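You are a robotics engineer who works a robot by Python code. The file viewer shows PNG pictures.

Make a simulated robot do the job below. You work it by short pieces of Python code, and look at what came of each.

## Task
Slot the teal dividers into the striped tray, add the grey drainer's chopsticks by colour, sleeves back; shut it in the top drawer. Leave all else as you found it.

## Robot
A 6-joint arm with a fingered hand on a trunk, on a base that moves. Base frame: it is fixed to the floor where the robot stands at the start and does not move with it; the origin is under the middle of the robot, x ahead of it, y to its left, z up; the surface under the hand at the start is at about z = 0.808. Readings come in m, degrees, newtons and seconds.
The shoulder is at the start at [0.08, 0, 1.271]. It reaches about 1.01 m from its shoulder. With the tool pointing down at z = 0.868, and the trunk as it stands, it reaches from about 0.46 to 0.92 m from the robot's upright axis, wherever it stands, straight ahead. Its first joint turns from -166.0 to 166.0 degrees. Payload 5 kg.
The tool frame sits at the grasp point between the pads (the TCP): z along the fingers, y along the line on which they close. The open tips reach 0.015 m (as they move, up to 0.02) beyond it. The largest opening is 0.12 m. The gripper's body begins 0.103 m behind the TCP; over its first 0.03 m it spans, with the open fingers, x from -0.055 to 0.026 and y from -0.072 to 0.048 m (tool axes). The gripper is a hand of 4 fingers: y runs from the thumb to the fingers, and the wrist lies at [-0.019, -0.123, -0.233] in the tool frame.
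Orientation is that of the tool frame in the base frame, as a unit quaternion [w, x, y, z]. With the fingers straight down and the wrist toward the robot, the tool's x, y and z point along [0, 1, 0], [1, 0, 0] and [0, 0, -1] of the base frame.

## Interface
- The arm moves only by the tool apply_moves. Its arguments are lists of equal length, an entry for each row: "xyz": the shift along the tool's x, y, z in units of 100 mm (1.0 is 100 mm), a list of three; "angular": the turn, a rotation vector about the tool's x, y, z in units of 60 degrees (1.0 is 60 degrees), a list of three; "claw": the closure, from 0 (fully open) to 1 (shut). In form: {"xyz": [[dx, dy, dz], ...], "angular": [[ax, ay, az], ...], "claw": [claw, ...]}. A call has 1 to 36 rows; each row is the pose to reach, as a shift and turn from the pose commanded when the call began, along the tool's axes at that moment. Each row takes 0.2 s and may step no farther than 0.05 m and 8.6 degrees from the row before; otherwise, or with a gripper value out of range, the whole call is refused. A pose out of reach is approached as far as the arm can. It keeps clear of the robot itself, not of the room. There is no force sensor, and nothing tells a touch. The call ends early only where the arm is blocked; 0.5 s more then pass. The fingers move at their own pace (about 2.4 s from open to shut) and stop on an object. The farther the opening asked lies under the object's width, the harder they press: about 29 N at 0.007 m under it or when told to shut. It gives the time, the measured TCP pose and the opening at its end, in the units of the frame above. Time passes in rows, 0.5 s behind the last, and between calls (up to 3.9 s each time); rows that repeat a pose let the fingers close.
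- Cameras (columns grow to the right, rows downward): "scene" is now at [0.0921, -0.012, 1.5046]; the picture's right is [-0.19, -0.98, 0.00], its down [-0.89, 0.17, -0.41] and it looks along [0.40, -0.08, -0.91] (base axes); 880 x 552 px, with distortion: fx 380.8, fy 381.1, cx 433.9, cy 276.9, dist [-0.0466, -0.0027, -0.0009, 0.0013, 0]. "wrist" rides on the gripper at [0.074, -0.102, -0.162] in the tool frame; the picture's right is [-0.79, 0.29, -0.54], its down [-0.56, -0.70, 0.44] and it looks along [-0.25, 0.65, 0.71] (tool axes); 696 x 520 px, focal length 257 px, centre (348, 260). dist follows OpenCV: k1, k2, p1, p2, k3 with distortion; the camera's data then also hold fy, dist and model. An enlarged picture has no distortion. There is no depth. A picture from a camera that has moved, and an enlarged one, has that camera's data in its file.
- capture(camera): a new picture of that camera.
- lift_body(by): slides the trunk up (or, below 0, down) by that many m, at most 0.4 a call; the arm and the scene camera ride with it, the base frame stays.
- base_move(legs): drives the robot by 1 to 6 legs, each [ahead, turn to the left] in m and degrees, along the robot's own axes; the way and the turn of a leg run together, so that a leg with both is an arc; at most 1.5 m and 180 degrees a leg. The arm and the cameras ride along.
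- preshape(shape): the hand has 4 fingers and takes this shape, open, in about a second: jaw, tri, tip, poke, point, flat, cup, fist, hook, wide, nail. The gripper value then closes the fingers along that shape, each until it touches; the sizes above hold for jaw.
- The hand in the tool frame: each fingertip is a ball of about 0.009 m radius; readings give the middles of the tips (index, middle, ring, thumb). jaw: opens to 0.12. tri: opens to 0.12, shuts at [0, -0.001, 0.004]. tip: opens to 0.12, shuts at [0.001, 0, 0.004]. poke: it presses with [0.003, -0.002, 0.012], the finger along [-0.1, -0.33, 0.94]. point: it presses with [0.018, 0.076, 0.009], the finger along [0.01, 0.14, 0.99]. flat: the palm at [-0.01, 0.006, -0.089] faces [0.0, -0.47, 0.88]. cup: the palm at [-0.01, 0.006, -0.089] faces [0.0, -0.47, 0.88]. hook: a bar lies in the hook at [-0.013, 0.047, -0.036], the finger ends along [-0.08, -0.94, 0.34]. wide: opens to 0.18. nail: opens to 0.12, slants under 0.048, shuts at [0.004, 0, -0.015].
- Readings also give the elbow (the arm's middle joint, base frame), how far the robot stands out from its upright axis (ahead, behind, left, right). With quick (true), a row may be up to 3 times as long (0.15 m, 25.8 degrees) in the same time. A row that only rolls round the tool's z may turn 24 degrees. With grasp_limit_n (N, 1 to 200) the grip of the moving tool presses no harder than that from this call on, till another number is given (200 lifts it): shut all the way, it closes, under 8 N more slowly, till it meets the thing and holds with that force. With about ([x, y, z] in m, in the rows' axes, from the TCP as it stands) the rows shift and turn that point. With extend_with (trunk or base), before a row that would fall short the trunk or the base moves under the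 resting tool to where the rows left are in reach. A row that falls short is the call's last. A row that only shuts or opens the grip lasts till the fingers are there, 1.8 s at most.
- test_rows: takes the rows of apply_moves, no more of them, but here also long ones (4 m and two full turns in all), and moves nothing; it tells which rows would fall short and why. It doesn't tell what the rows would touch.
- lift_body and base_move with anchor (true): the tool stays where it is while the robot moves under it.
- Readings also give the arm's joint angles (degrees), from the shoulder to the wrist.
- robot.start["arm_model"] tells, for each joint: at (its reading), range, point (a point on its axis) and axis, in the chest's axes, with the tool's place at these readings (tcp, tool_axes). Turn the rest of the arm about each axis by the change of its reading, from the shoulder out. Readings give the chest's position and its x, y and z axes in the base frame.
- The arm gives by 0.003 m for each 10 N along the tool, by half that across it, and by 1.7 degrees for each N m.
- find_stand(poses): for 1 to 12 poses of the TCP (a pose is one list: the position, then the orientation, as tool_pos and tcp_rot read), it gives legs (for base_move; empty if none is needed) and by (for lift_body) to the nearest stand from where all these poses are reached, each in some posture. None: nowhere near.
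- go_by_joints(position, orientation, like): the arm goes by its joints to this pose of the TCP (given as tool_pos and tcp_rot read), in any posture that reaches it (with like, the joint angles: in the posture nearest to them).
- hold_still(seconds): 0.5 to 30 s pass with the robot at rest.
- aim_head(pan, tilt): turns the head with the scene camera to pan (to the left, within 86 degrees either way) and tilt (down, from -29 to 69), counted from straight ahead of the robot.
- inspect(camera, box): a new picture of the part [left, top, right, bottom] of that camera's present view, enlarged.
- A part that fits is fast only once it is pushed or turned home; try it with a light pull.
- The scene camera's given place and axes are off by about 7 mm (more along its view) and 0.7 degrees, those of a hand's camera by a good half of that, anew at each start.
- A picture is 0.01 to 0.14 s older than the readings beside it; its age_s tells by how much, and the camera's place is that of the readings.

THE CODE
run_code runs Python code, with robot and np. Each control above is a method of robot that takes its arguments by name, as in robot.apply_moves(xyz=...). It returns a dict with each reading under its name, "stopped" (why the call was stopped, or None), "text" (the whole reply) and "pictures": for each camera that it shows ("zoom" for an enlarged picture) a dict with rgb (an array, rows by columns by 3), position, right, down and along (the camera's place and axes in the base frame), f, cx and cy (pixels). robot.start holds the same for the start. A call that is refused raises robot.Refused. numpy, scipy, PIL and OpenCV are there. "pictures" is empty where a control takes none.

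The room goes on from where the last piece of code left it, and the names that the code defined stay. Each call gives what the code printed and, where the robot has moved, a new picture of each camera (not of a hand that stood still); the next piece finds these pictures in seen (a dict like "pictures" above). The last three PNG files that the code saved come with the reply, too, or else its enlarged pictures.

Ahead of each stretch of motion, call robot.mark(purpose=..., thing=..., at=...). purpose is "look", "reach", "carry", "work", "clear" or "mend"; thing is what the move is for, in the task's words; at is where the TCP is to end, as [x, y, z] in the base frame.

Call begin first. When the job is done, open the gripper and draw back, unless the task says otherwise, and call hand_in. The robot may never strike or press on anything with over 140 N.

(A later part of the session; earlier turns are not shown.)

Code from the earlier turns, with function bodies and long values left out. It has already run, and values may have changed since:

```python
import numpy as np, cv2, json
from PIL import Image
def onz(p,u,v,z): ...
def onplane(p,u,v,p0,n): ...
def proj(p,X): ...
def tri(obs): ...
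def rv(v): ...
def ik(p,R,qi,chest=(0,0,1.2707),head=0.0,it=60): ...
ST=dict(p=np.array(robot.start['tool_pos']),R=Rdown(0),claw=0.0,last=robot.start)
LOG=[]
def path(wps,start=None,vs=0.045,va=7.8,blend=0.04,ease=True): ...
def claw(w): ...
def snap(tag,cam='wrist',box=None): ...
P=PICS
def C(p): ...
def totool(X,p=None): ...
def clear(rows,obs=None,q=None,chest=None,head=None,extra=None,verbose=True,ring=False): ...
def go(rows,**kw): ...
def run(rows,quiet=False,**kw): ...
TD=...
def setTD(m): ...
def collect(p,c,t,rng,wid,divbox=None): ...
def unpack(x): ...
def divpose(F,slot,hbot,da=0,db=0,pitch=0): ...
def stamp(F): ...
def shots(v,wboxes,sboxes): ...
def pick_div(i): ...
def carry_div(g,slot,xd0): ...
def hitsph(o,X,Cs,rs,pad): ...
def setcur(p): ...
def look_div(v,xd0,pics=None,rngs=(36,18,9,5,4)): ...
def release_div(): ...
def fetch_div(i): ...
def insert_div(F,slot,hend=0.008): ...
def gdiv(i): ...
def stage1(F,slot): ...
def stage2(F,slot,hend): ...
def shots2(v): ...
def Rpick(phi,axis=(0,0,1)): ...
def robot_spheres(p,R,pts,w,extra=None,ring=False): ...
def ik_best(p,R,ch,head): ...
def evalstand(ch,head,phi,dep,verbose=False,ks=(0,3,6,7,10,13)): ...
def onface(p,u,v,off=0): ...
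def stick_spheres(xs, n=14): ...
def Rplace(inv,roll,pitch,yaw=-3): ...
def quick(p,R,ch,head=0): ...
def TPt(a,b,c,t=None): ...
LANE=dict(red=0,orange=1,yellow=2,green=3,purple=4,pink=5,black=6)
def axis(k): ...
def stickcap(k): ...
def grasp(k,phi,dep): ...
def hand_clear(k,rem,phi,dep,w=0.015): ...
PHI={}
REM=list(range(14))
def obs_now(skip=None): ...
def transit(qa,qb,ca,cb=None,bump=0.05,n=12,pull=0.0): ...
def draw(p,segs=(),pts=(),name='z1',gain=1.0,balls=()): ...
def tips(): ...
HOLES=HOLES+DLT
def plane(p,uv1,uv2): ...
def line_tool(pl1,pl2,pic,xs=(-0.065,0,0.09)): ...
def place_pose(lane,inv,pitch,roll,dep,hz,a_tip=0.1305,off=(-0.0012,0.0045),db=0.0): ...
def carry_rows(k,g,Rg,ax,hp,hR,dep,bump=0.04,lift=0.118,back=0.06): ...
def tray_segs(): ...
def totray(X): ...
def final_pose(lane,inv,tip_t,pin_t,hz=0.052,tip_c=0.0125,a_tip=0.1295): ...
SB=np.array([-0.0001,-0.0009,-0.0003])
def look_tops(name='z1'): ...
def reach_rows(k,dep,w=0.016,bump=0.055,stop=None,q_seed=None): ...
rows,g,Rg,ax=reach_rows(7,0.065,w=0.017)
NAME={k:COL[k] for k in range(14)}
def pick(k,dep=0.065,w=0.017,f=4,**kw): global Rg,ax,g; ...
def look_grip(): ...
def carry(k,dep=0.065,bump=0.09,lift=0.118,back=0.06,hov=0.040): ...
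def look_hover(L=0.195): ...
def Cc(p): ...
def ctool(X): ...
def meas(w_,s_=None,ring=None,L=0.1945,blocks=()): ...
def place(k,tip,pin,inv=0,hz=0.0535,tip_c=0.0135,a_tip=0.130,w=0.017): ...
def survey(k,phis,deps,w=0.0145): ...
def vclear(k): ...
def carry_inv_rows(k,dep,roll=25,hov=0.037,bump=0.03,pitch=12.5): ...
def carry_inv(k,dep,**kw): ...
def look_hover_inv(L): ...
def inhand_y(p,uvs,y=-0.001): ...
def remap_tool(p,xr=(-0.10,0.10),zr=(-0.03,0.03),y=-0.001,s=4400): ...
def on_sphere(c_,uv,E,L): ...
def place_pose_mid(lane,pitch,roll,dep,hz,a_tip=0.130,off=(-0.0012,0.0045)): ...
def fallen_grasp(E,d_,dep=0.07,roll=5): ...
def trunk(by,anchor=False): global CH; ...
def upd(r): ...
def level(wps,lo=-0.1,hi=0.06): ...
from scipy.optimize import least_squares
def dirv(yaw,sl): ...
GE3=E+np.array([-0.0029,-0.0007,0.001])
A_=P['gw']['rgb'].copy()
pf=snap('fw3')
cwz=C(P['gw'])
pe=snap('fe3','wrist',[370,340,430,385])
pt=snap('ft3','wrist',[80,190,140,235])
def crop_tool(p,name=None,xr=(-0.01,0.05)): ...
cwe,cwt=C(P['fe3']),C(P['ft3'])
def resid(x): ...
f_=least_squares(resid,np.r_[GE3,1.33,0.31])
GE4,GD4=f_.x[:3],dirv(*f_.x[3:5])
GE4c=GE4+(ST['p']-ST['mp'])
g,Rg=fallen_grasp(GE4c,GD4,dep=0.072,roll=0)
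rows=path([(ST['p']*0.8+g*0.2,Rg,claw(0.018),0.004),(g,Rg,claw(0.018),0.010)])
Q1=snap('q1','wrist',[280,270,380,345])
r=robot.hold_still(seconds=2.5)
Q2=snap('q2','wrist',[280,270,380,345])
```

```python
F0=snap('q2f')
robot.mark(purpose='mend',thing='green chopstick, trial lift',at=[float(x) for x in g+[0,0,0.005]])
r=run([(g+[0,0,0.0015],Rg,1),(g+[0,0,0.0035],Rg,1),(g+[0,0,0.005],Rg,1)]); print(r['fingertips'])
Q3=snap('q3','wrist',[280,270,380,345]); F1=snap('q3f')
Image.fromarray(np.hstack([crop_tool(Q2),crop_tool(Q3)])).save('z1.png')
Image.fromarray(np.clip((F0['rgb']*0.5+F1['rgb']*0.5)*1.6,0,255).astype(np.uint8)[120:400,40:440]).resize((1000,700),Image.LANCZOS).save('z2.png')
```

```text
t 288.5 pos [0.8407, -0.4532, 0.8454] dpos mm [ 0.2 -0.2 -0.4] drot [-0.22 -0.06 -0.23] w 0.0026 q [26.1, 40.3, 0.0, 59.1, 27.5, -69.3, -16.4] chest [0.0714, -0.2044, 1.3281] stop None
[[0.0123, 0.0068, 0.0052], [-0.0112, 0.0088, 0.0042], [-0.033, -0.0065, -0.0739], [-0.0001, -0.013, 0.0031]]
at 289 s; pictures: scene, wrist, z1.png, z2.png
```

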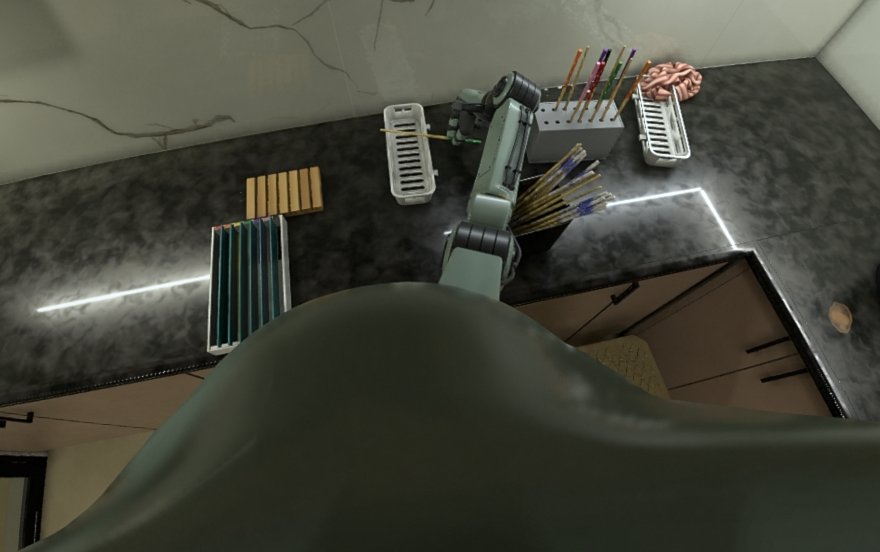

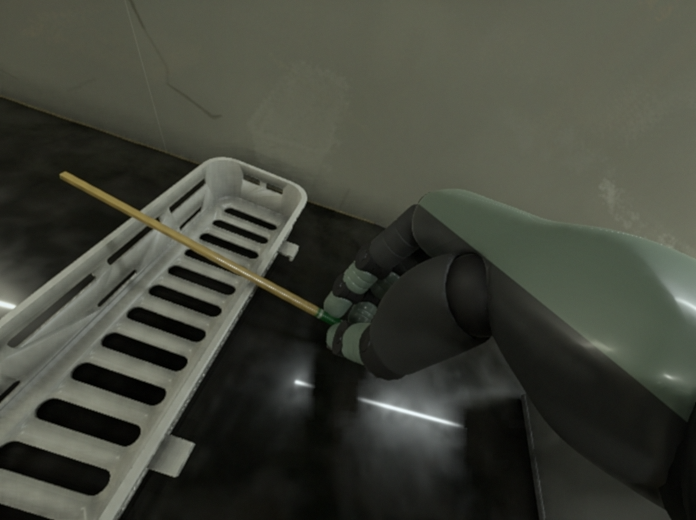

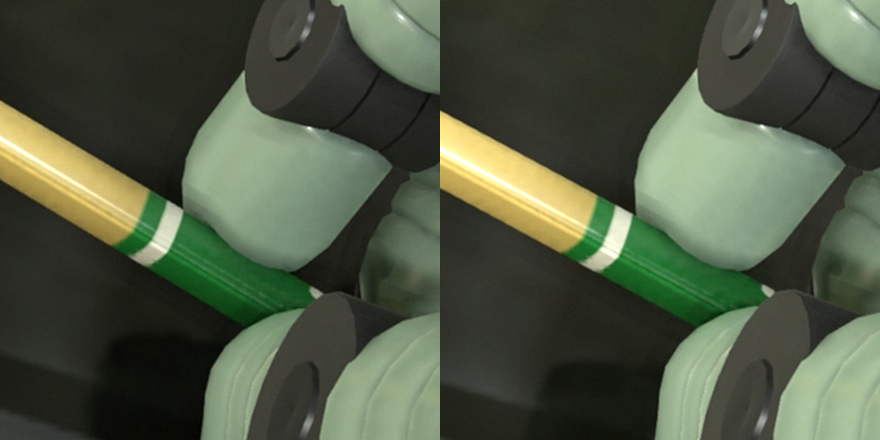

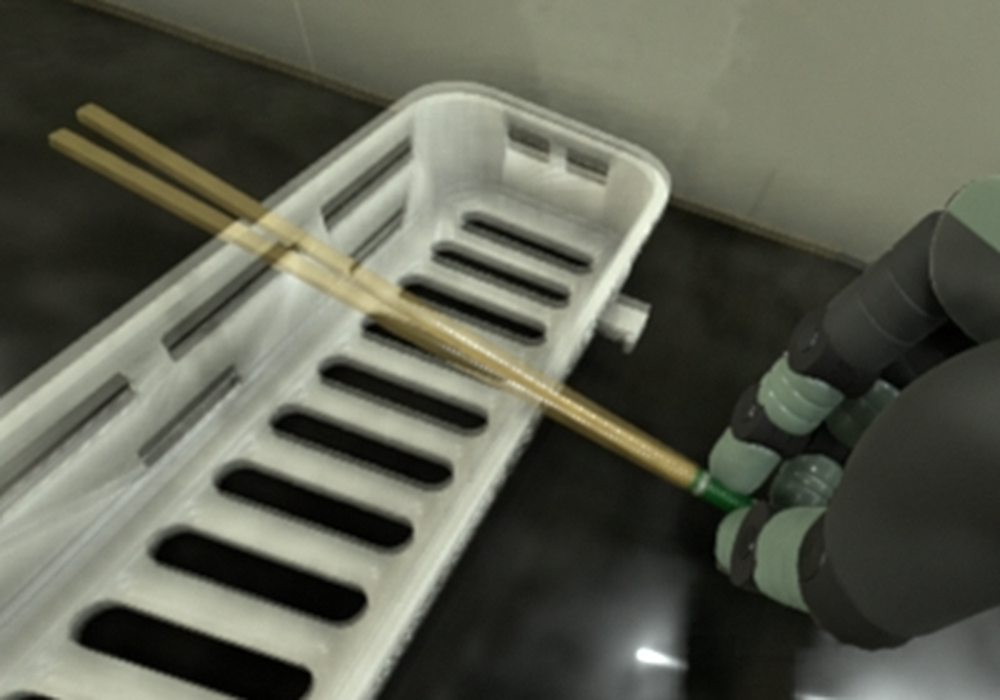

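```python
robot.mark(purpose='carry',thing='green chopstick to the green lane of the tray',at=[float(x) for x in TPt(0.055,0,0.058)])
rows=path([(g+[0,0.002,0.04],Rg,1,0.010)])
r=run(rows); print(r['fingertips'])
Q4=snap('q4','wrist',[280,270,380,345]); F2=snap('q4f')
Image.fromarray(np.hstack([crop_tool(Q3),crop_tool(Q4)])).save('z1.png')
Image.fromarray(np.clip((F1['rgb']*0.5+F2['rgb']*0.5)*1.6,0,255).astype(np.uint8)[120:400,40:440]).resize((1000,700),Image.LANCZOS).save('z2.png')
```

```text
t 290.0 pos [0.8405, -0.4506, 0.8803] dpos mm [-0.   0.4 -0.5] drot [-0.22 -0.06 -0.23] w 0.0026 q [25.9, 40.8, 0.0, 64.1, 26.6, -74.1, -13.6] chest [0.0713, -0.2045, 1.3281] stop None
[[0.0123, 0.0068, 0.0052], [-0.0112, 0.0088, 0.0042], [-0.033, -0.0065, -0.0739], [-0.0001, -0.013, 0.0031]]
at 290 s; pictures: scene, wrist, z1.png, z2.png
```

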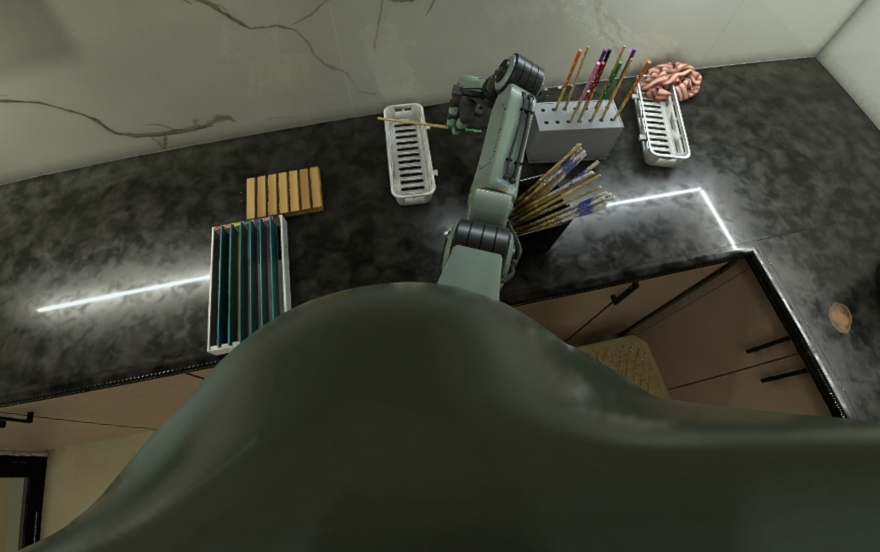

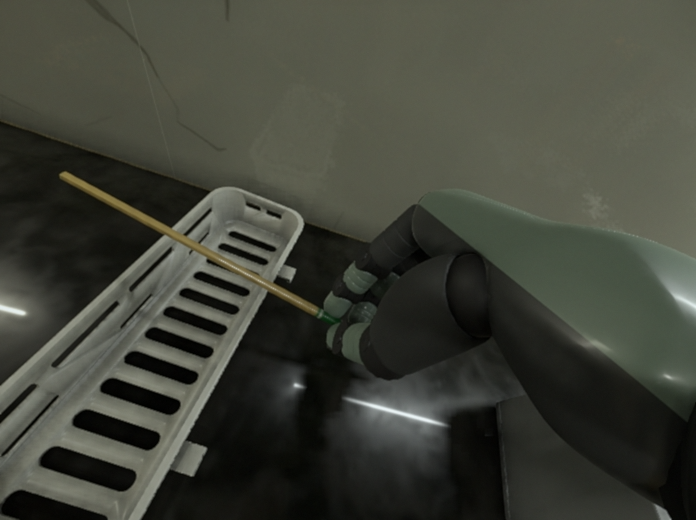

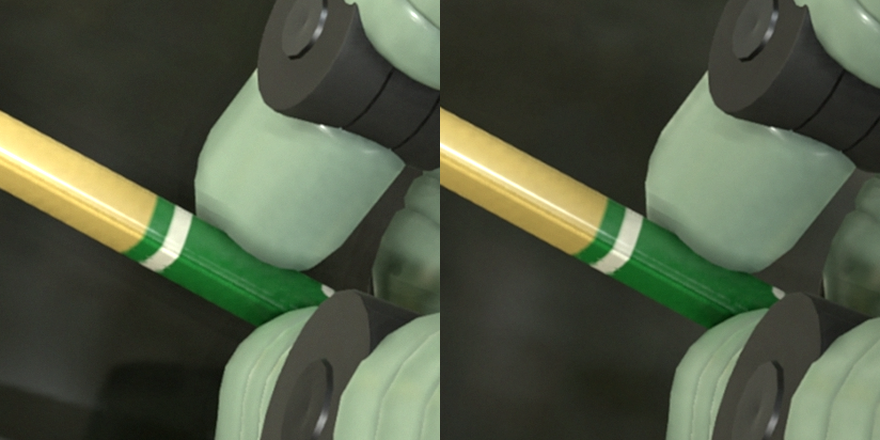

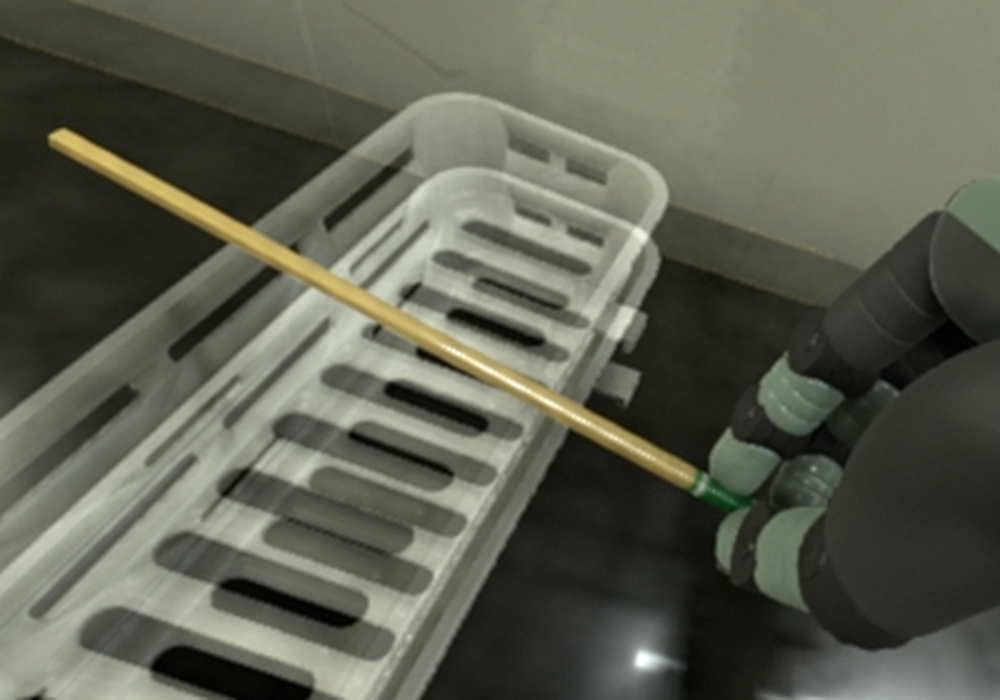

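```python
lane=LANE['green']; dep=0.072
hp,hR=place_pose(lane,0,10.0,0,dep,0.053+0.042); hR=rv([0,0,np.radians(-2.3)])@hR
qb,e2,_=ik(hp+[0,0,0.02],hR,[-25,36,0,82,32,-97,-52],ST['chest'],ST['head'])
qa,e,_=ik(ST['p'],ST['R'],ST['q'],ST['chest'],ST['head'])
tr=level(transit(qa,qb,1,1,bump=0.035)); print([round(float(-w[1][2,1]),2) for w in tr])
rows=path(tr+[(hp,hR,1,0.02)],va=6.5,vs=0.038)
ex=stick_spheres(-dep); ex[:,1]=-0.0025-ex[:,0]*0.04; ex[:,2]+=ex[:,0]*0.025
e,b,qs=clear(rows,obs=obs_now(),extra=ex); assert e<1e-3 and min(v[0] for v in b.values())>0.007
r=run(rows); print(r['fingertips']); look_hover(0.188)
```

```text
[-0.01, -0.03, -0.03, -0.04, -0.05, -0.05, -0.05, -0.04, -0.04, -0.03, -0.02, -0.0]
n 20 ikerr 0.0 limit margin 12.7 qend [ -23.   22.    0.  106.   30. -101.  -56.] maxstep 3.1 {'counter': (0.0446, 0, 36), 'tray': (0.0137, 19, 49), 'basket': (0.0236, 2, 7)}
t 294.3 pos [0.6335, 0.0778, 0.908] dpos mm [-0.3  1.3 -0.3] drot [-0.14  0.13 -0.03] w 0.0015 q [-23.6, 21.7, 0.0, 105.7, 29.5, -100.2, -55.7] chest [0.0713, -0.2042, 1.3281] stop None
[[0.0123, 0.0068, 0.0052], [-0.0112, 0.0088, 0.0042], [-0.033, -0.0065, -0.0739], [-0.0001, -0.013, 0.0031]]
pred [[350. 242.]] [[408. 434.]] [[295. 259.]]
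at 294 s; pictures: scene, wrist, z1.png, z2.png, z3.png
```

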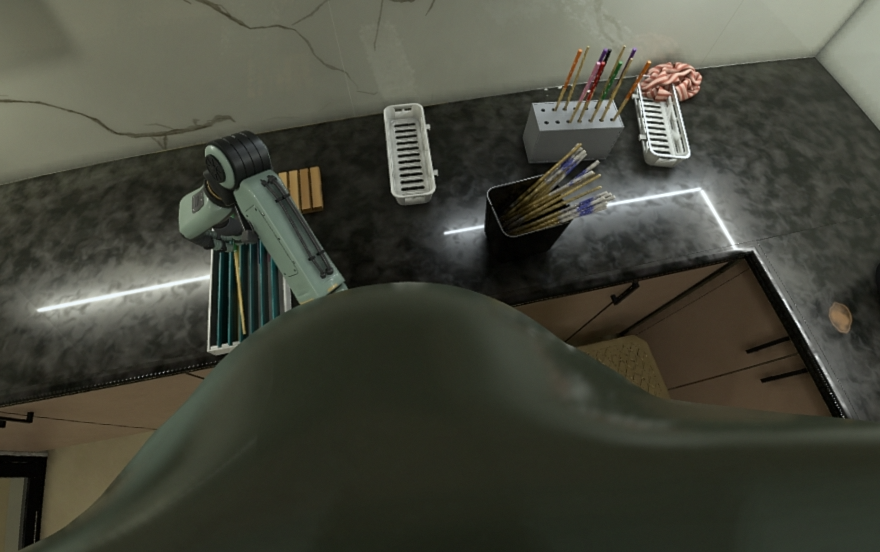

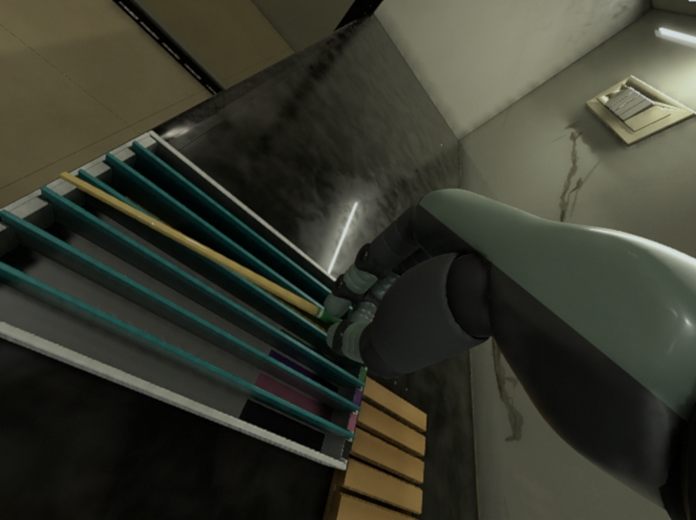

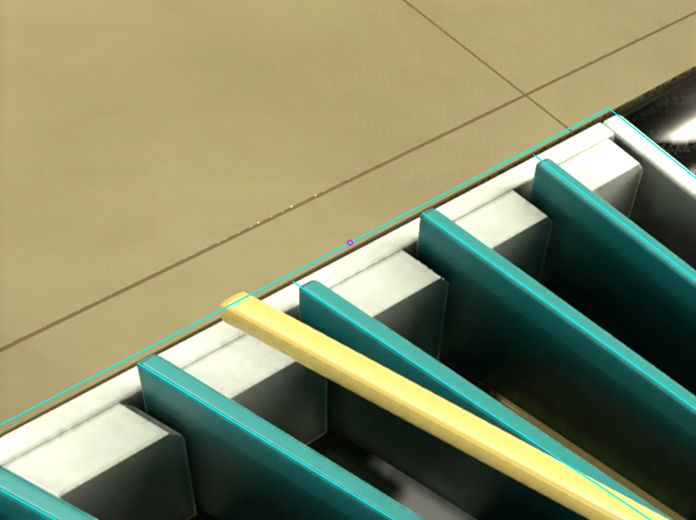

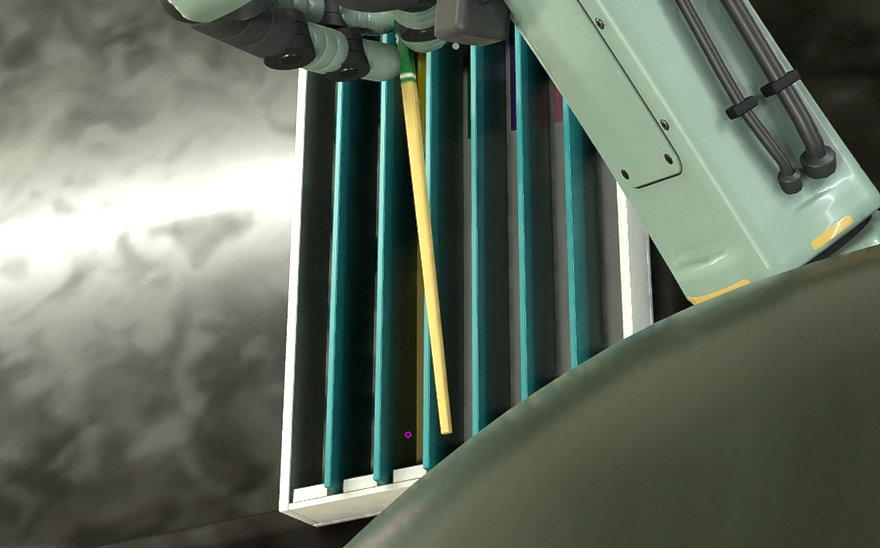

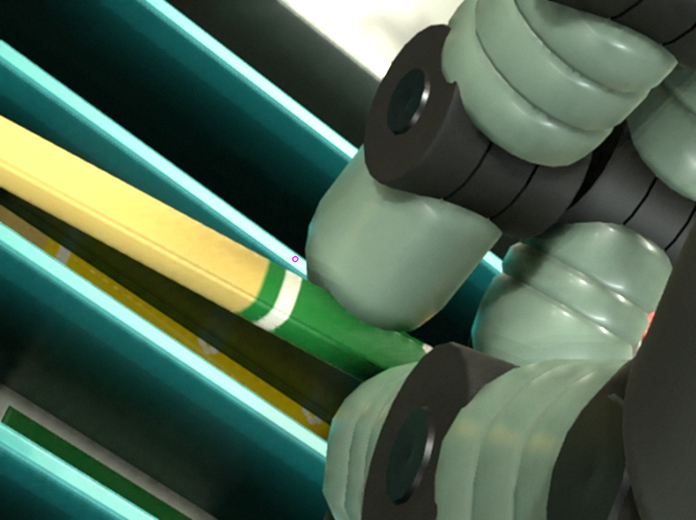

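```python
def meas(w_,s_=None,ring=None,ringd=0.166,blocks=(),yp=None):
    cw=Cc(P['hw']); out=None; f=ST['last']['fingertips']
    yp=((f[0][1]+f[1][1])/2+f[3][1])/2 if yp is None else yp
    if s_ is not None:
        X,res=tri([(cw,*w_),(C(P['hs']),*s_)]); out=ctool(X); print('tri tip tray',(totray(X)*1e3).round(1),'tool',(out*1e3).round(1),'res',round(res[0]*1e3,1))
    yt=-0.008
    for it in range(4):
        Xr=ctool(onplane(Cc(P['hr']),*ring,ST['p']+ST['R'][:,1]*yp,ST['R'][:,1])) if it==0 else ctool(onplane(Cc(P['hr']),*ring,ST['p']+ST['R'][:,1]*(yp+(yt-yp)*Xr[0]/(Xr[0]+ringd)),ST['R'][:,1]))
        X=onplane(cw,*w_,ST['p']+ST['R'][:,0]*(Xr[0]+ringd-0.0003),ST['R'][:,0]); Xt=ctool(X); yt=Xt[1]
    pin=Xr-(Xt-Xr)*Xr[0]/(Xt[0]-Xr[0])
    print('wrist tip tray',(totray(X)*1e3).round(1),'tool',(Xt*1e3).round(1),'ring',(Xr*1e3).round(1),'pin',(pin*1e3).round(1))
    for uv in blocks: print('block floor corner',(totray(onz(cw,*uv,TD['z0']+0.0039))*1e3).round(1))
    return (Xt if out is None else (out+Xt)/2),pin
tip,pin=meas((226,307),(447,433),(254,286),blocks=[(327,433)])
```

```text
tri tip tray [-132.3   -7.    58.2] tool [190.  -15.7   8.4] res 0.6
wrist tip tray [-131.9   -8.    58.9] tool [189.4 -16.7   7.7] ring [23.7 -4.4  8.4] pin [ 0.  -2.6  8.5]
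block floor corner [-133.7    8.6    3.9]
at 294 s; pictures: none, as the robot has not moved
```

```python
r=place(8,tip,[0,-0.0028,0.0078],hz=0.050,tip_c=0.012,a_tip=0.1295)
if 8 in REM: REM.remove(8)
look_tops('z2'); print(REM)
```

```text
hz 0.0505 [55.4  2.8 58.2] [ 0.3 -1.6 -1.7]
n 8 ikerr 0.0 limit margin 15.2 qend [-24.  18.   0. 104.  28. -93. -58.] maxstep 2.1 {'counter': (0.0406, 6, 0), 'tray': (0.0021, 6, 0)}
t 297.0 pos [0.635, 0.0788, 0.866] dpos mm [-0.4  0.7 -1.1] drot [ 0.13  0.12 -0.09] w 0.0158 q [-24.0, 17.9, 0.0, 103.7, 27.8, -92.7, -57.9] chest [0.0714, -0.2042, 1.3281] stop None
[1, 2, 3, 4, 5, 6, 9, 10, 11, 12, 13]
at 297 s; pictures: scene, wrist, z1.png, z2.png
```

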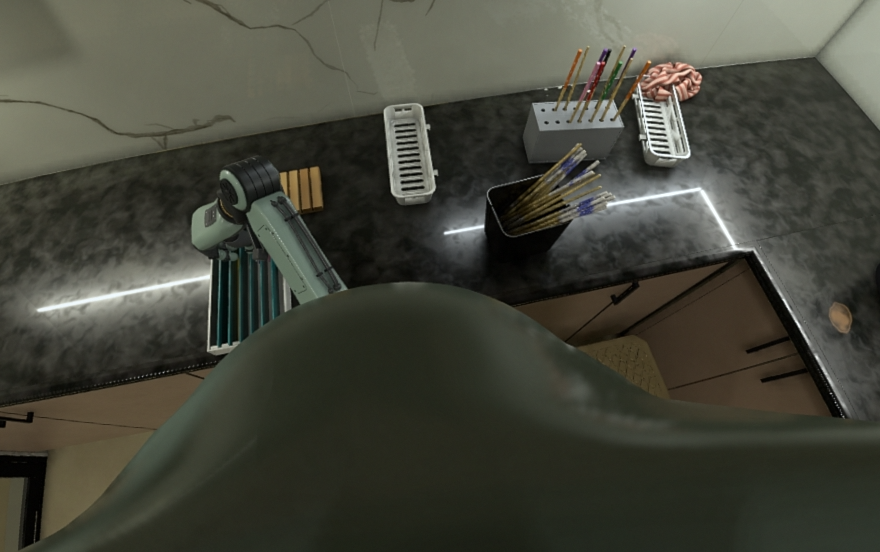

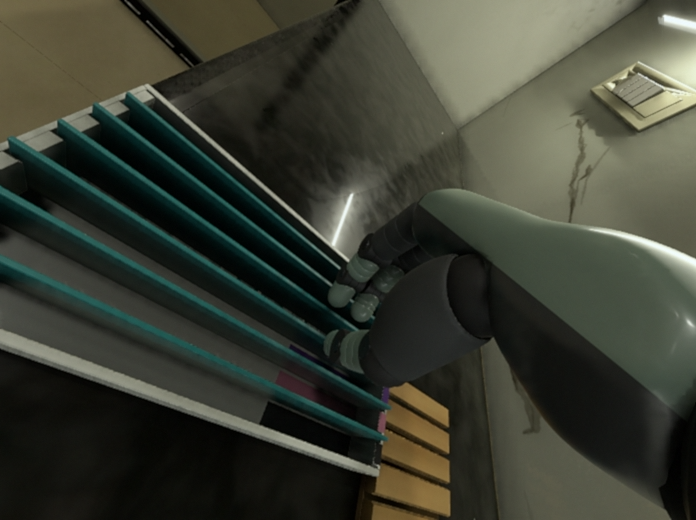

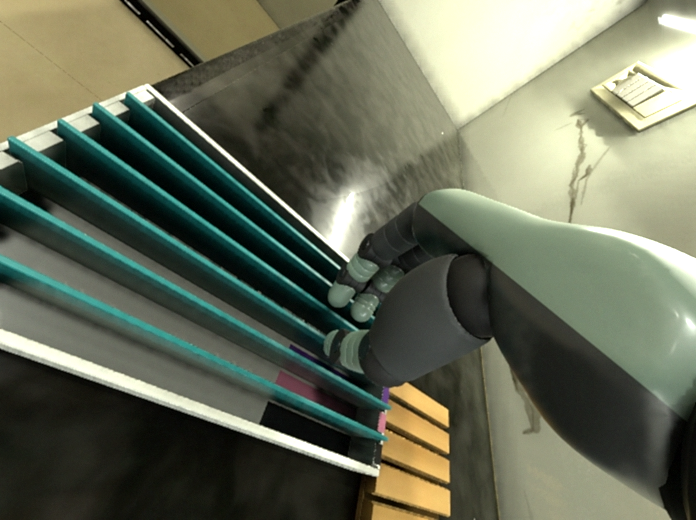

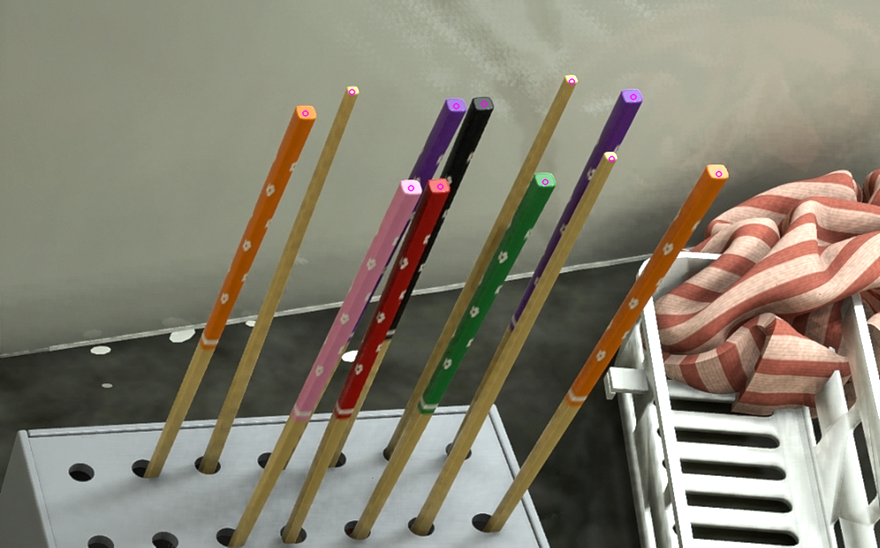

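```python
ZG=0.0045
def look_grip():
    c0_=C(snap('tmp','scene')); u,v=proj(c0_,ST['mp'])[0]
    p=snap('gs','scene',[u-45,v-42,u+55,v+38]); 
    f=ST['last']['fingertips']; yp=((f[0][1]+f[1][1])/2+f[3][1])/2
    W_=lambda x,z=0.0043: ST['mp']+ST['mR']@[x,yp,z]
    draw(p,[(W_(-0.075)-SB,W_(-0.04)-SB),(W_(0.04)-SB,W_(0.09)-SB)],[],'z1',1.3)
    p=snap('gw','wrist',[280,270,380,345]); draw(p,[(W_(0.02),W_(0.05))],[],'z2',1.7)
survey(1,(-99,-95),(0.068,),0.016)
PHI[1]=-99
pick(1,dep=0.068,w=0.016)
```

```text
1 -99 0.068 hc 0.0081 0.0 {'st2': (0.0107, 7)}
1 -95 0.068 hc 0.0093 0.0 {'st2': (0.0118, 7)}
n 24 ikerr 0.0 limit margin 17.9 qend [ 18.  33.   0.  68. -77. -42. -14.] maxstep 8.9 {'counter': (0.0488, 0, 0), 'tray': (0.0103, 0, 0), 'st2': (0.0107, 23, 7), 'st3': (0.041, 23, 18), 'st9': (0.0214, 23, 18), 'st10': (0.0342, 23, 18)}
t 303.2 pos [0.7916, -0.6736, 1.0058] dpos mm [ 0.7  1.5 -0.9] drot [-0.16  0.2   0.17] w 0.0008 q [18.1, 32.8, 0.0, 67.4, -77.6, -41.6, -13.0] chest [0.0714, -0.2044, 1.3281] stop None
[[0.0114, 0.0107, 0.0052], [-0.0115, 0.0089, 0.0046], [-0.0334, -0.0087, -0.0669], [0.0004, -0.0109, 0.0038]]
at 303 s; pictures: scene, wrist, z1.png, z2.png
```

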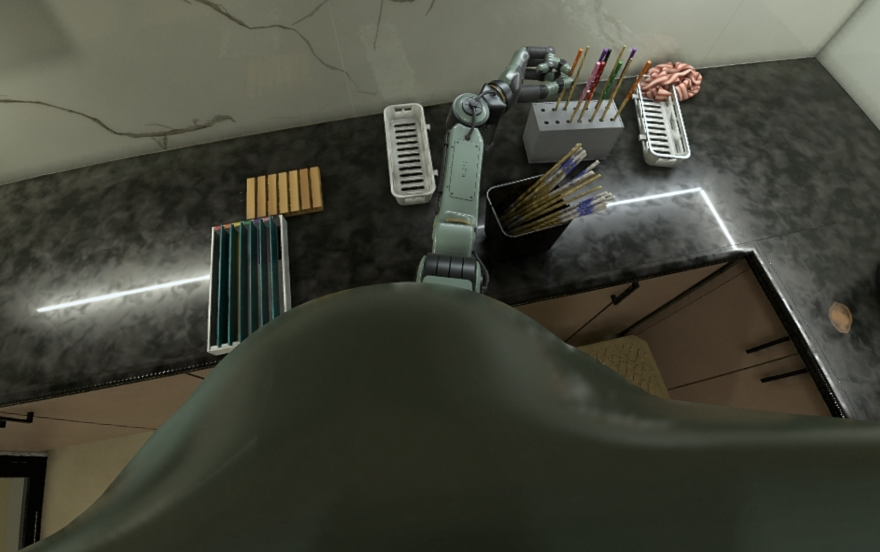

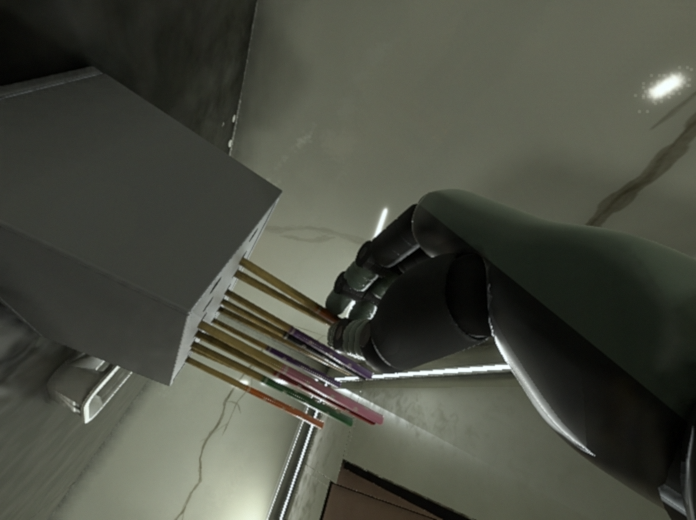

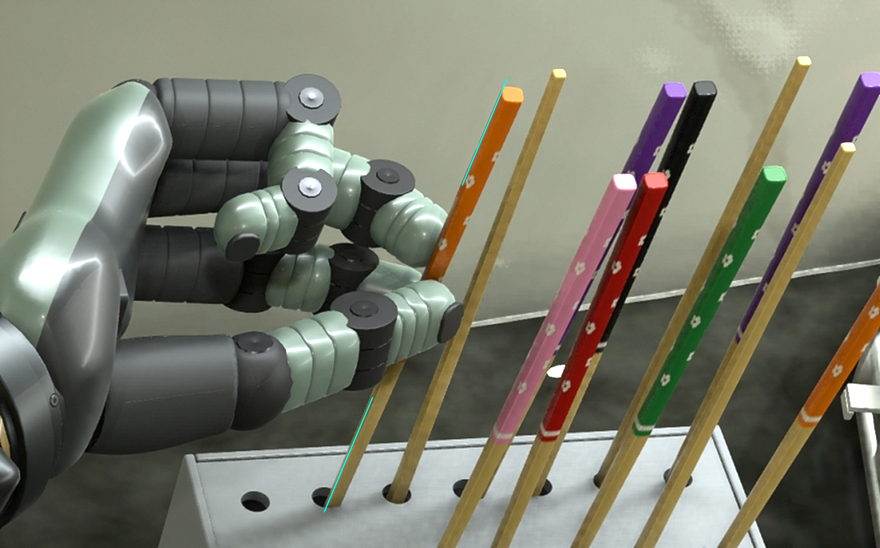

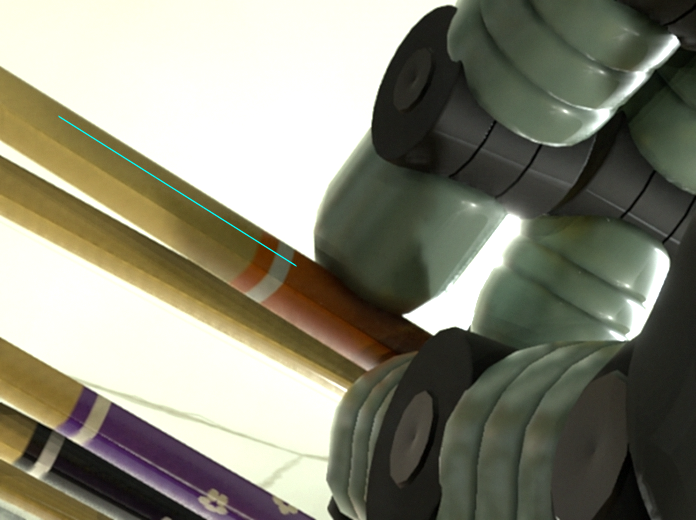

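```python
def carry_rows(k,g,Rg,ax,hp,hR,dep,bump=0.04,lift=0.118,back=0.06):
    p1=g+ax*lift; p2=p1+np.array([0,0,0.008])-Rg[:,2]*back
    qa,e,_=ik(p2,Rg,ST['q'],ST['chest'],ST['head'])
    hp2=hp+np.array([0,0,0.02])
    qb,e2,_=ik(hp2,hR,[-25,36,0,82,32,-97,-52],ST['chest'],ST['head']); assert max(e,e2)<1e-3
    wps=[(g+ax*0.03,Rg,1,0.009),(p1,Rg,1,0.018),(p2,Rg,1,0.03)]+transit(qa,qb,1,1,bump=bump)+[(hp,hR,1,0.02)]
    return path(wps,va=7.2,vs=0.043)
def carry(k,dep=0.068,bump=0.09,lift=0.116,back=0.06,hov=0.042):
    lane=LANE[NAME[k]]
    hp,hR=place_pose(lane,0,10.5,0,dep,0.052+hov,off=(-0.0015,0.006)); hR=rv([0,0,np.radians(-2.5)])@hR
    rows=carry_rows(k,g,Rg,ax,hp,hR,dep,bump=bump,lift=lift,back=back); assert len(rows)<=36,len(rows)
    n0_=next(i for i,r_ in enumerate(rows) if (r_[0]-g)@ax>lift-0.004)
    e,b,qs=clear(rows[:n0_],obs=obs_now(k),verbose=False); assert e<1e-3 and min(v[0] for v in b.values())>0.001,b
    e,b,qs=clear(rows[n0_:],obs=obs_now(k),extra=stick_spheres(-dep)); assert e<1e-3 and min(v[0] for v in b.values())>0.003,b
    robot.mark(purpose='carry',thing='%s chopstick to the %s lane of the tray'%(NAME[k],NAME[k]),at=[float(x) for x in hp-[0,0,hov]])
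    r=run(rows); print(r['fingertips']); REM.remove(k)
    look_hover(0.26-dep)
carry(1)
```

```text
n 24 ikerr 0.0 limit margin 15.6 qend [-28.  24.   0. 102.  27. -97. -53.] maxstep 6.3 {'tray': (0.0165, 23, 49), 'drainer': (0.0097, 0, 49), 'st2': (0.0377, 0, 42)}
t 310.2 pos [0.6379, 0.1219, 0.9074] dpos mm [-1.2  1.4 -1.4] drot [-0.09  0.05 -0.17] w 0.0 q [-28.2, 24.0, 0.0, 101.8, 26.8, -96.6, -53.1] chest [0.0713, -0.2042, 1.3281] stop None
[[0.0113, 0.0066, 0.0051], [-0.0112, 0.0081, 0.004], [-0.0327, -0.0072, -0.074], [-0.0001, -0.0056, 0.0025]]
pred [[350. 239.]] [[409. 435.]] [[253. 238.]]
at 310 s; pictures: scene, wrist, z1.png, z2.png, z3.png
```

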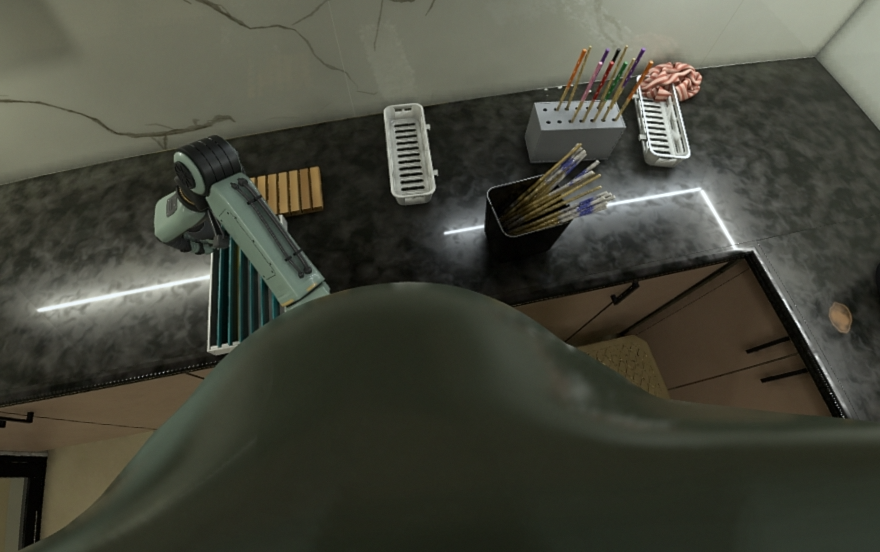

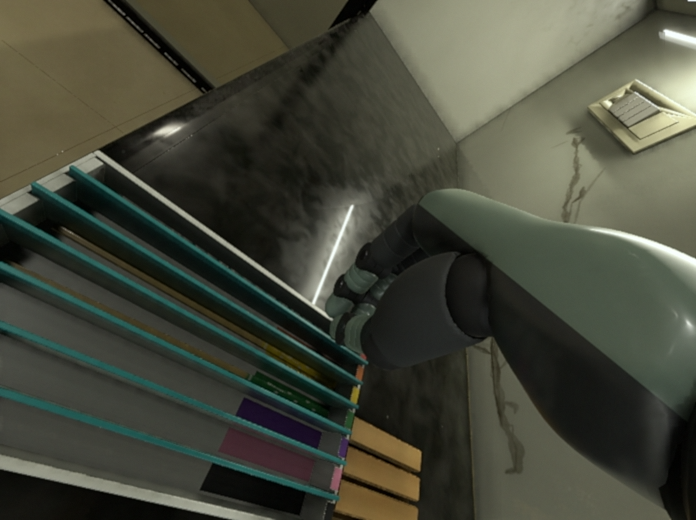

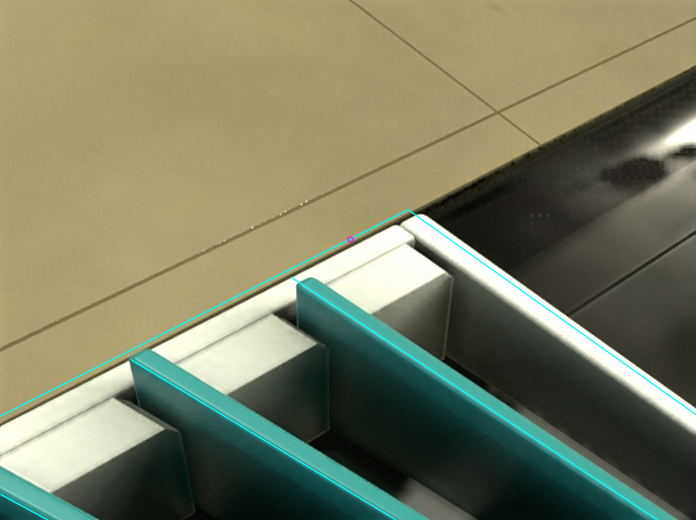

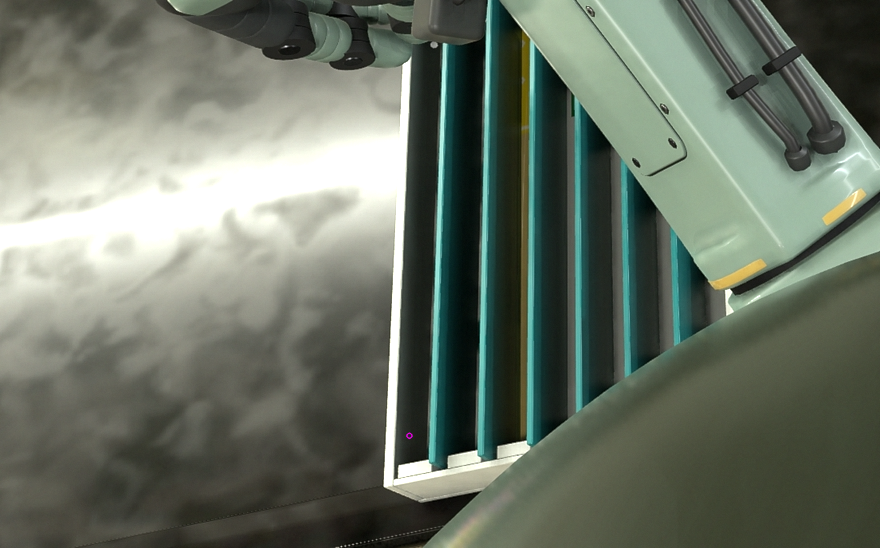

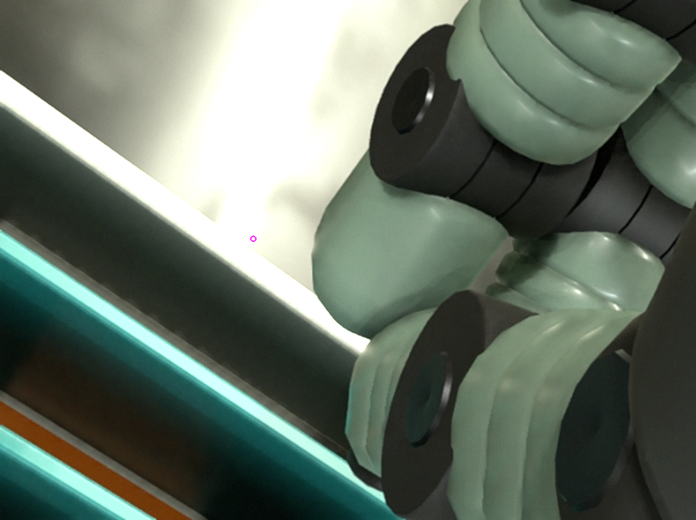

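```python
REM=sorted(REM+[1]); old=P['tops']['rgb'].copy()
p=look_tops('z1')
Image.fromarray((old*0.5+p['rgb']*0.5).astype(np.uint8)).save('z2.png')
p=snap('dr','scene',[505,35,715,175]); draw(p,[],[HOLES[j]-SB for j in range(14)],'z3',1.2)
```

```text
at 310 s; pictures: z1.png, z2.png, z3.png
```

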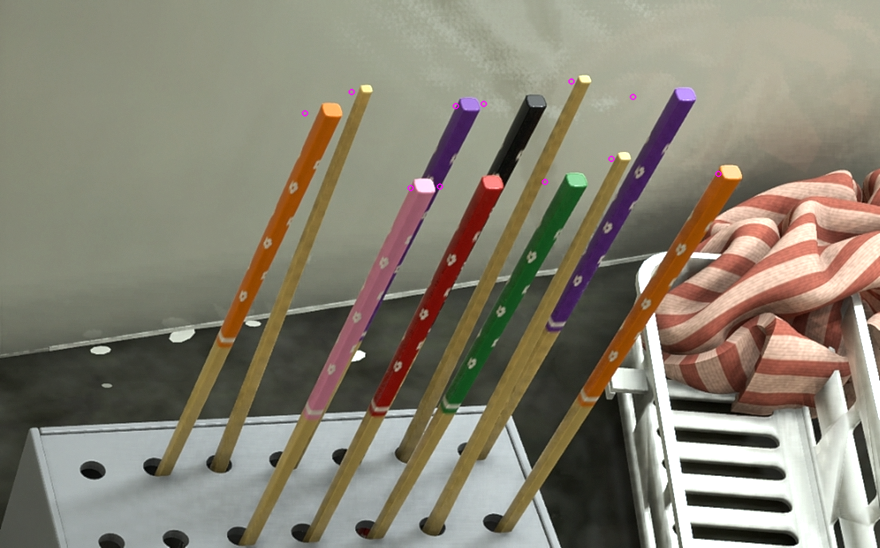

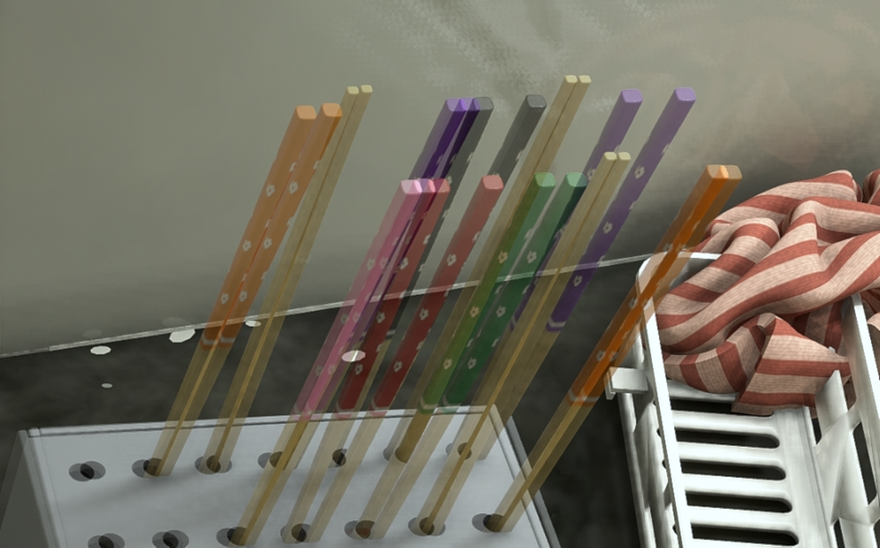

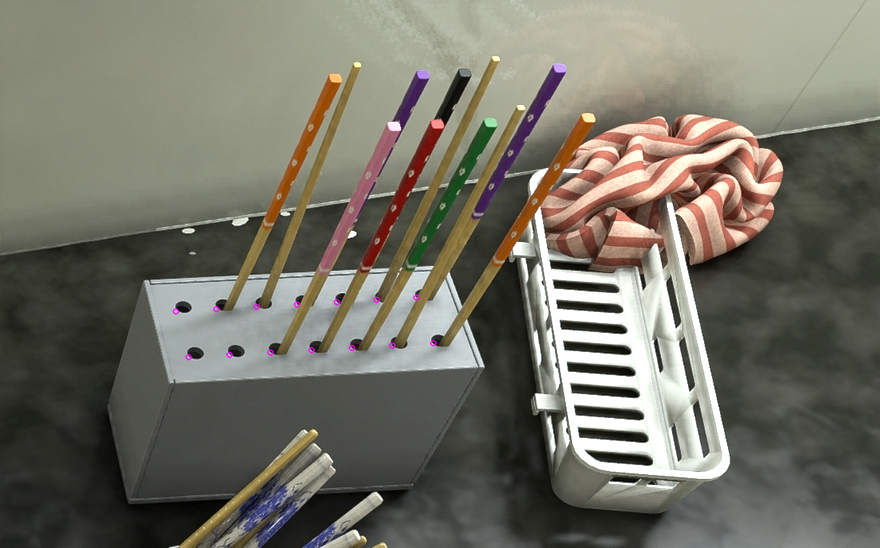

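```python
print([(L_['time'],L_['fingertips'][2]) for L_ in LOG if L_.get('fingertips') and L_['time']<15])
p=snap('tA','scene',[572,38,632,76]); draw(p,[],[],'z1',1.0); print(p['f'])
p=snap('tB','scene',[606,38,666,76]); draw(p,[],[],'z2',1.0)
p=snap('tH','scene',[535,92,635,135]); draw(p,[],[],'z3',1.0)
```

```text
[(5.8, [-0.0326, -0.0079, -0.066]), (7.0, [-0.0328, -0.008, -0.065]), (9.3, [-0.033, -0.008, -0.0735]), (10.6, [-0.0335, -0.0041, -0.0781]), (13.4, [-0.0335, -0.0041, -0.0781])]
4979.3
at 310 s; pictures: z1.png, z2.png, z3.png
```

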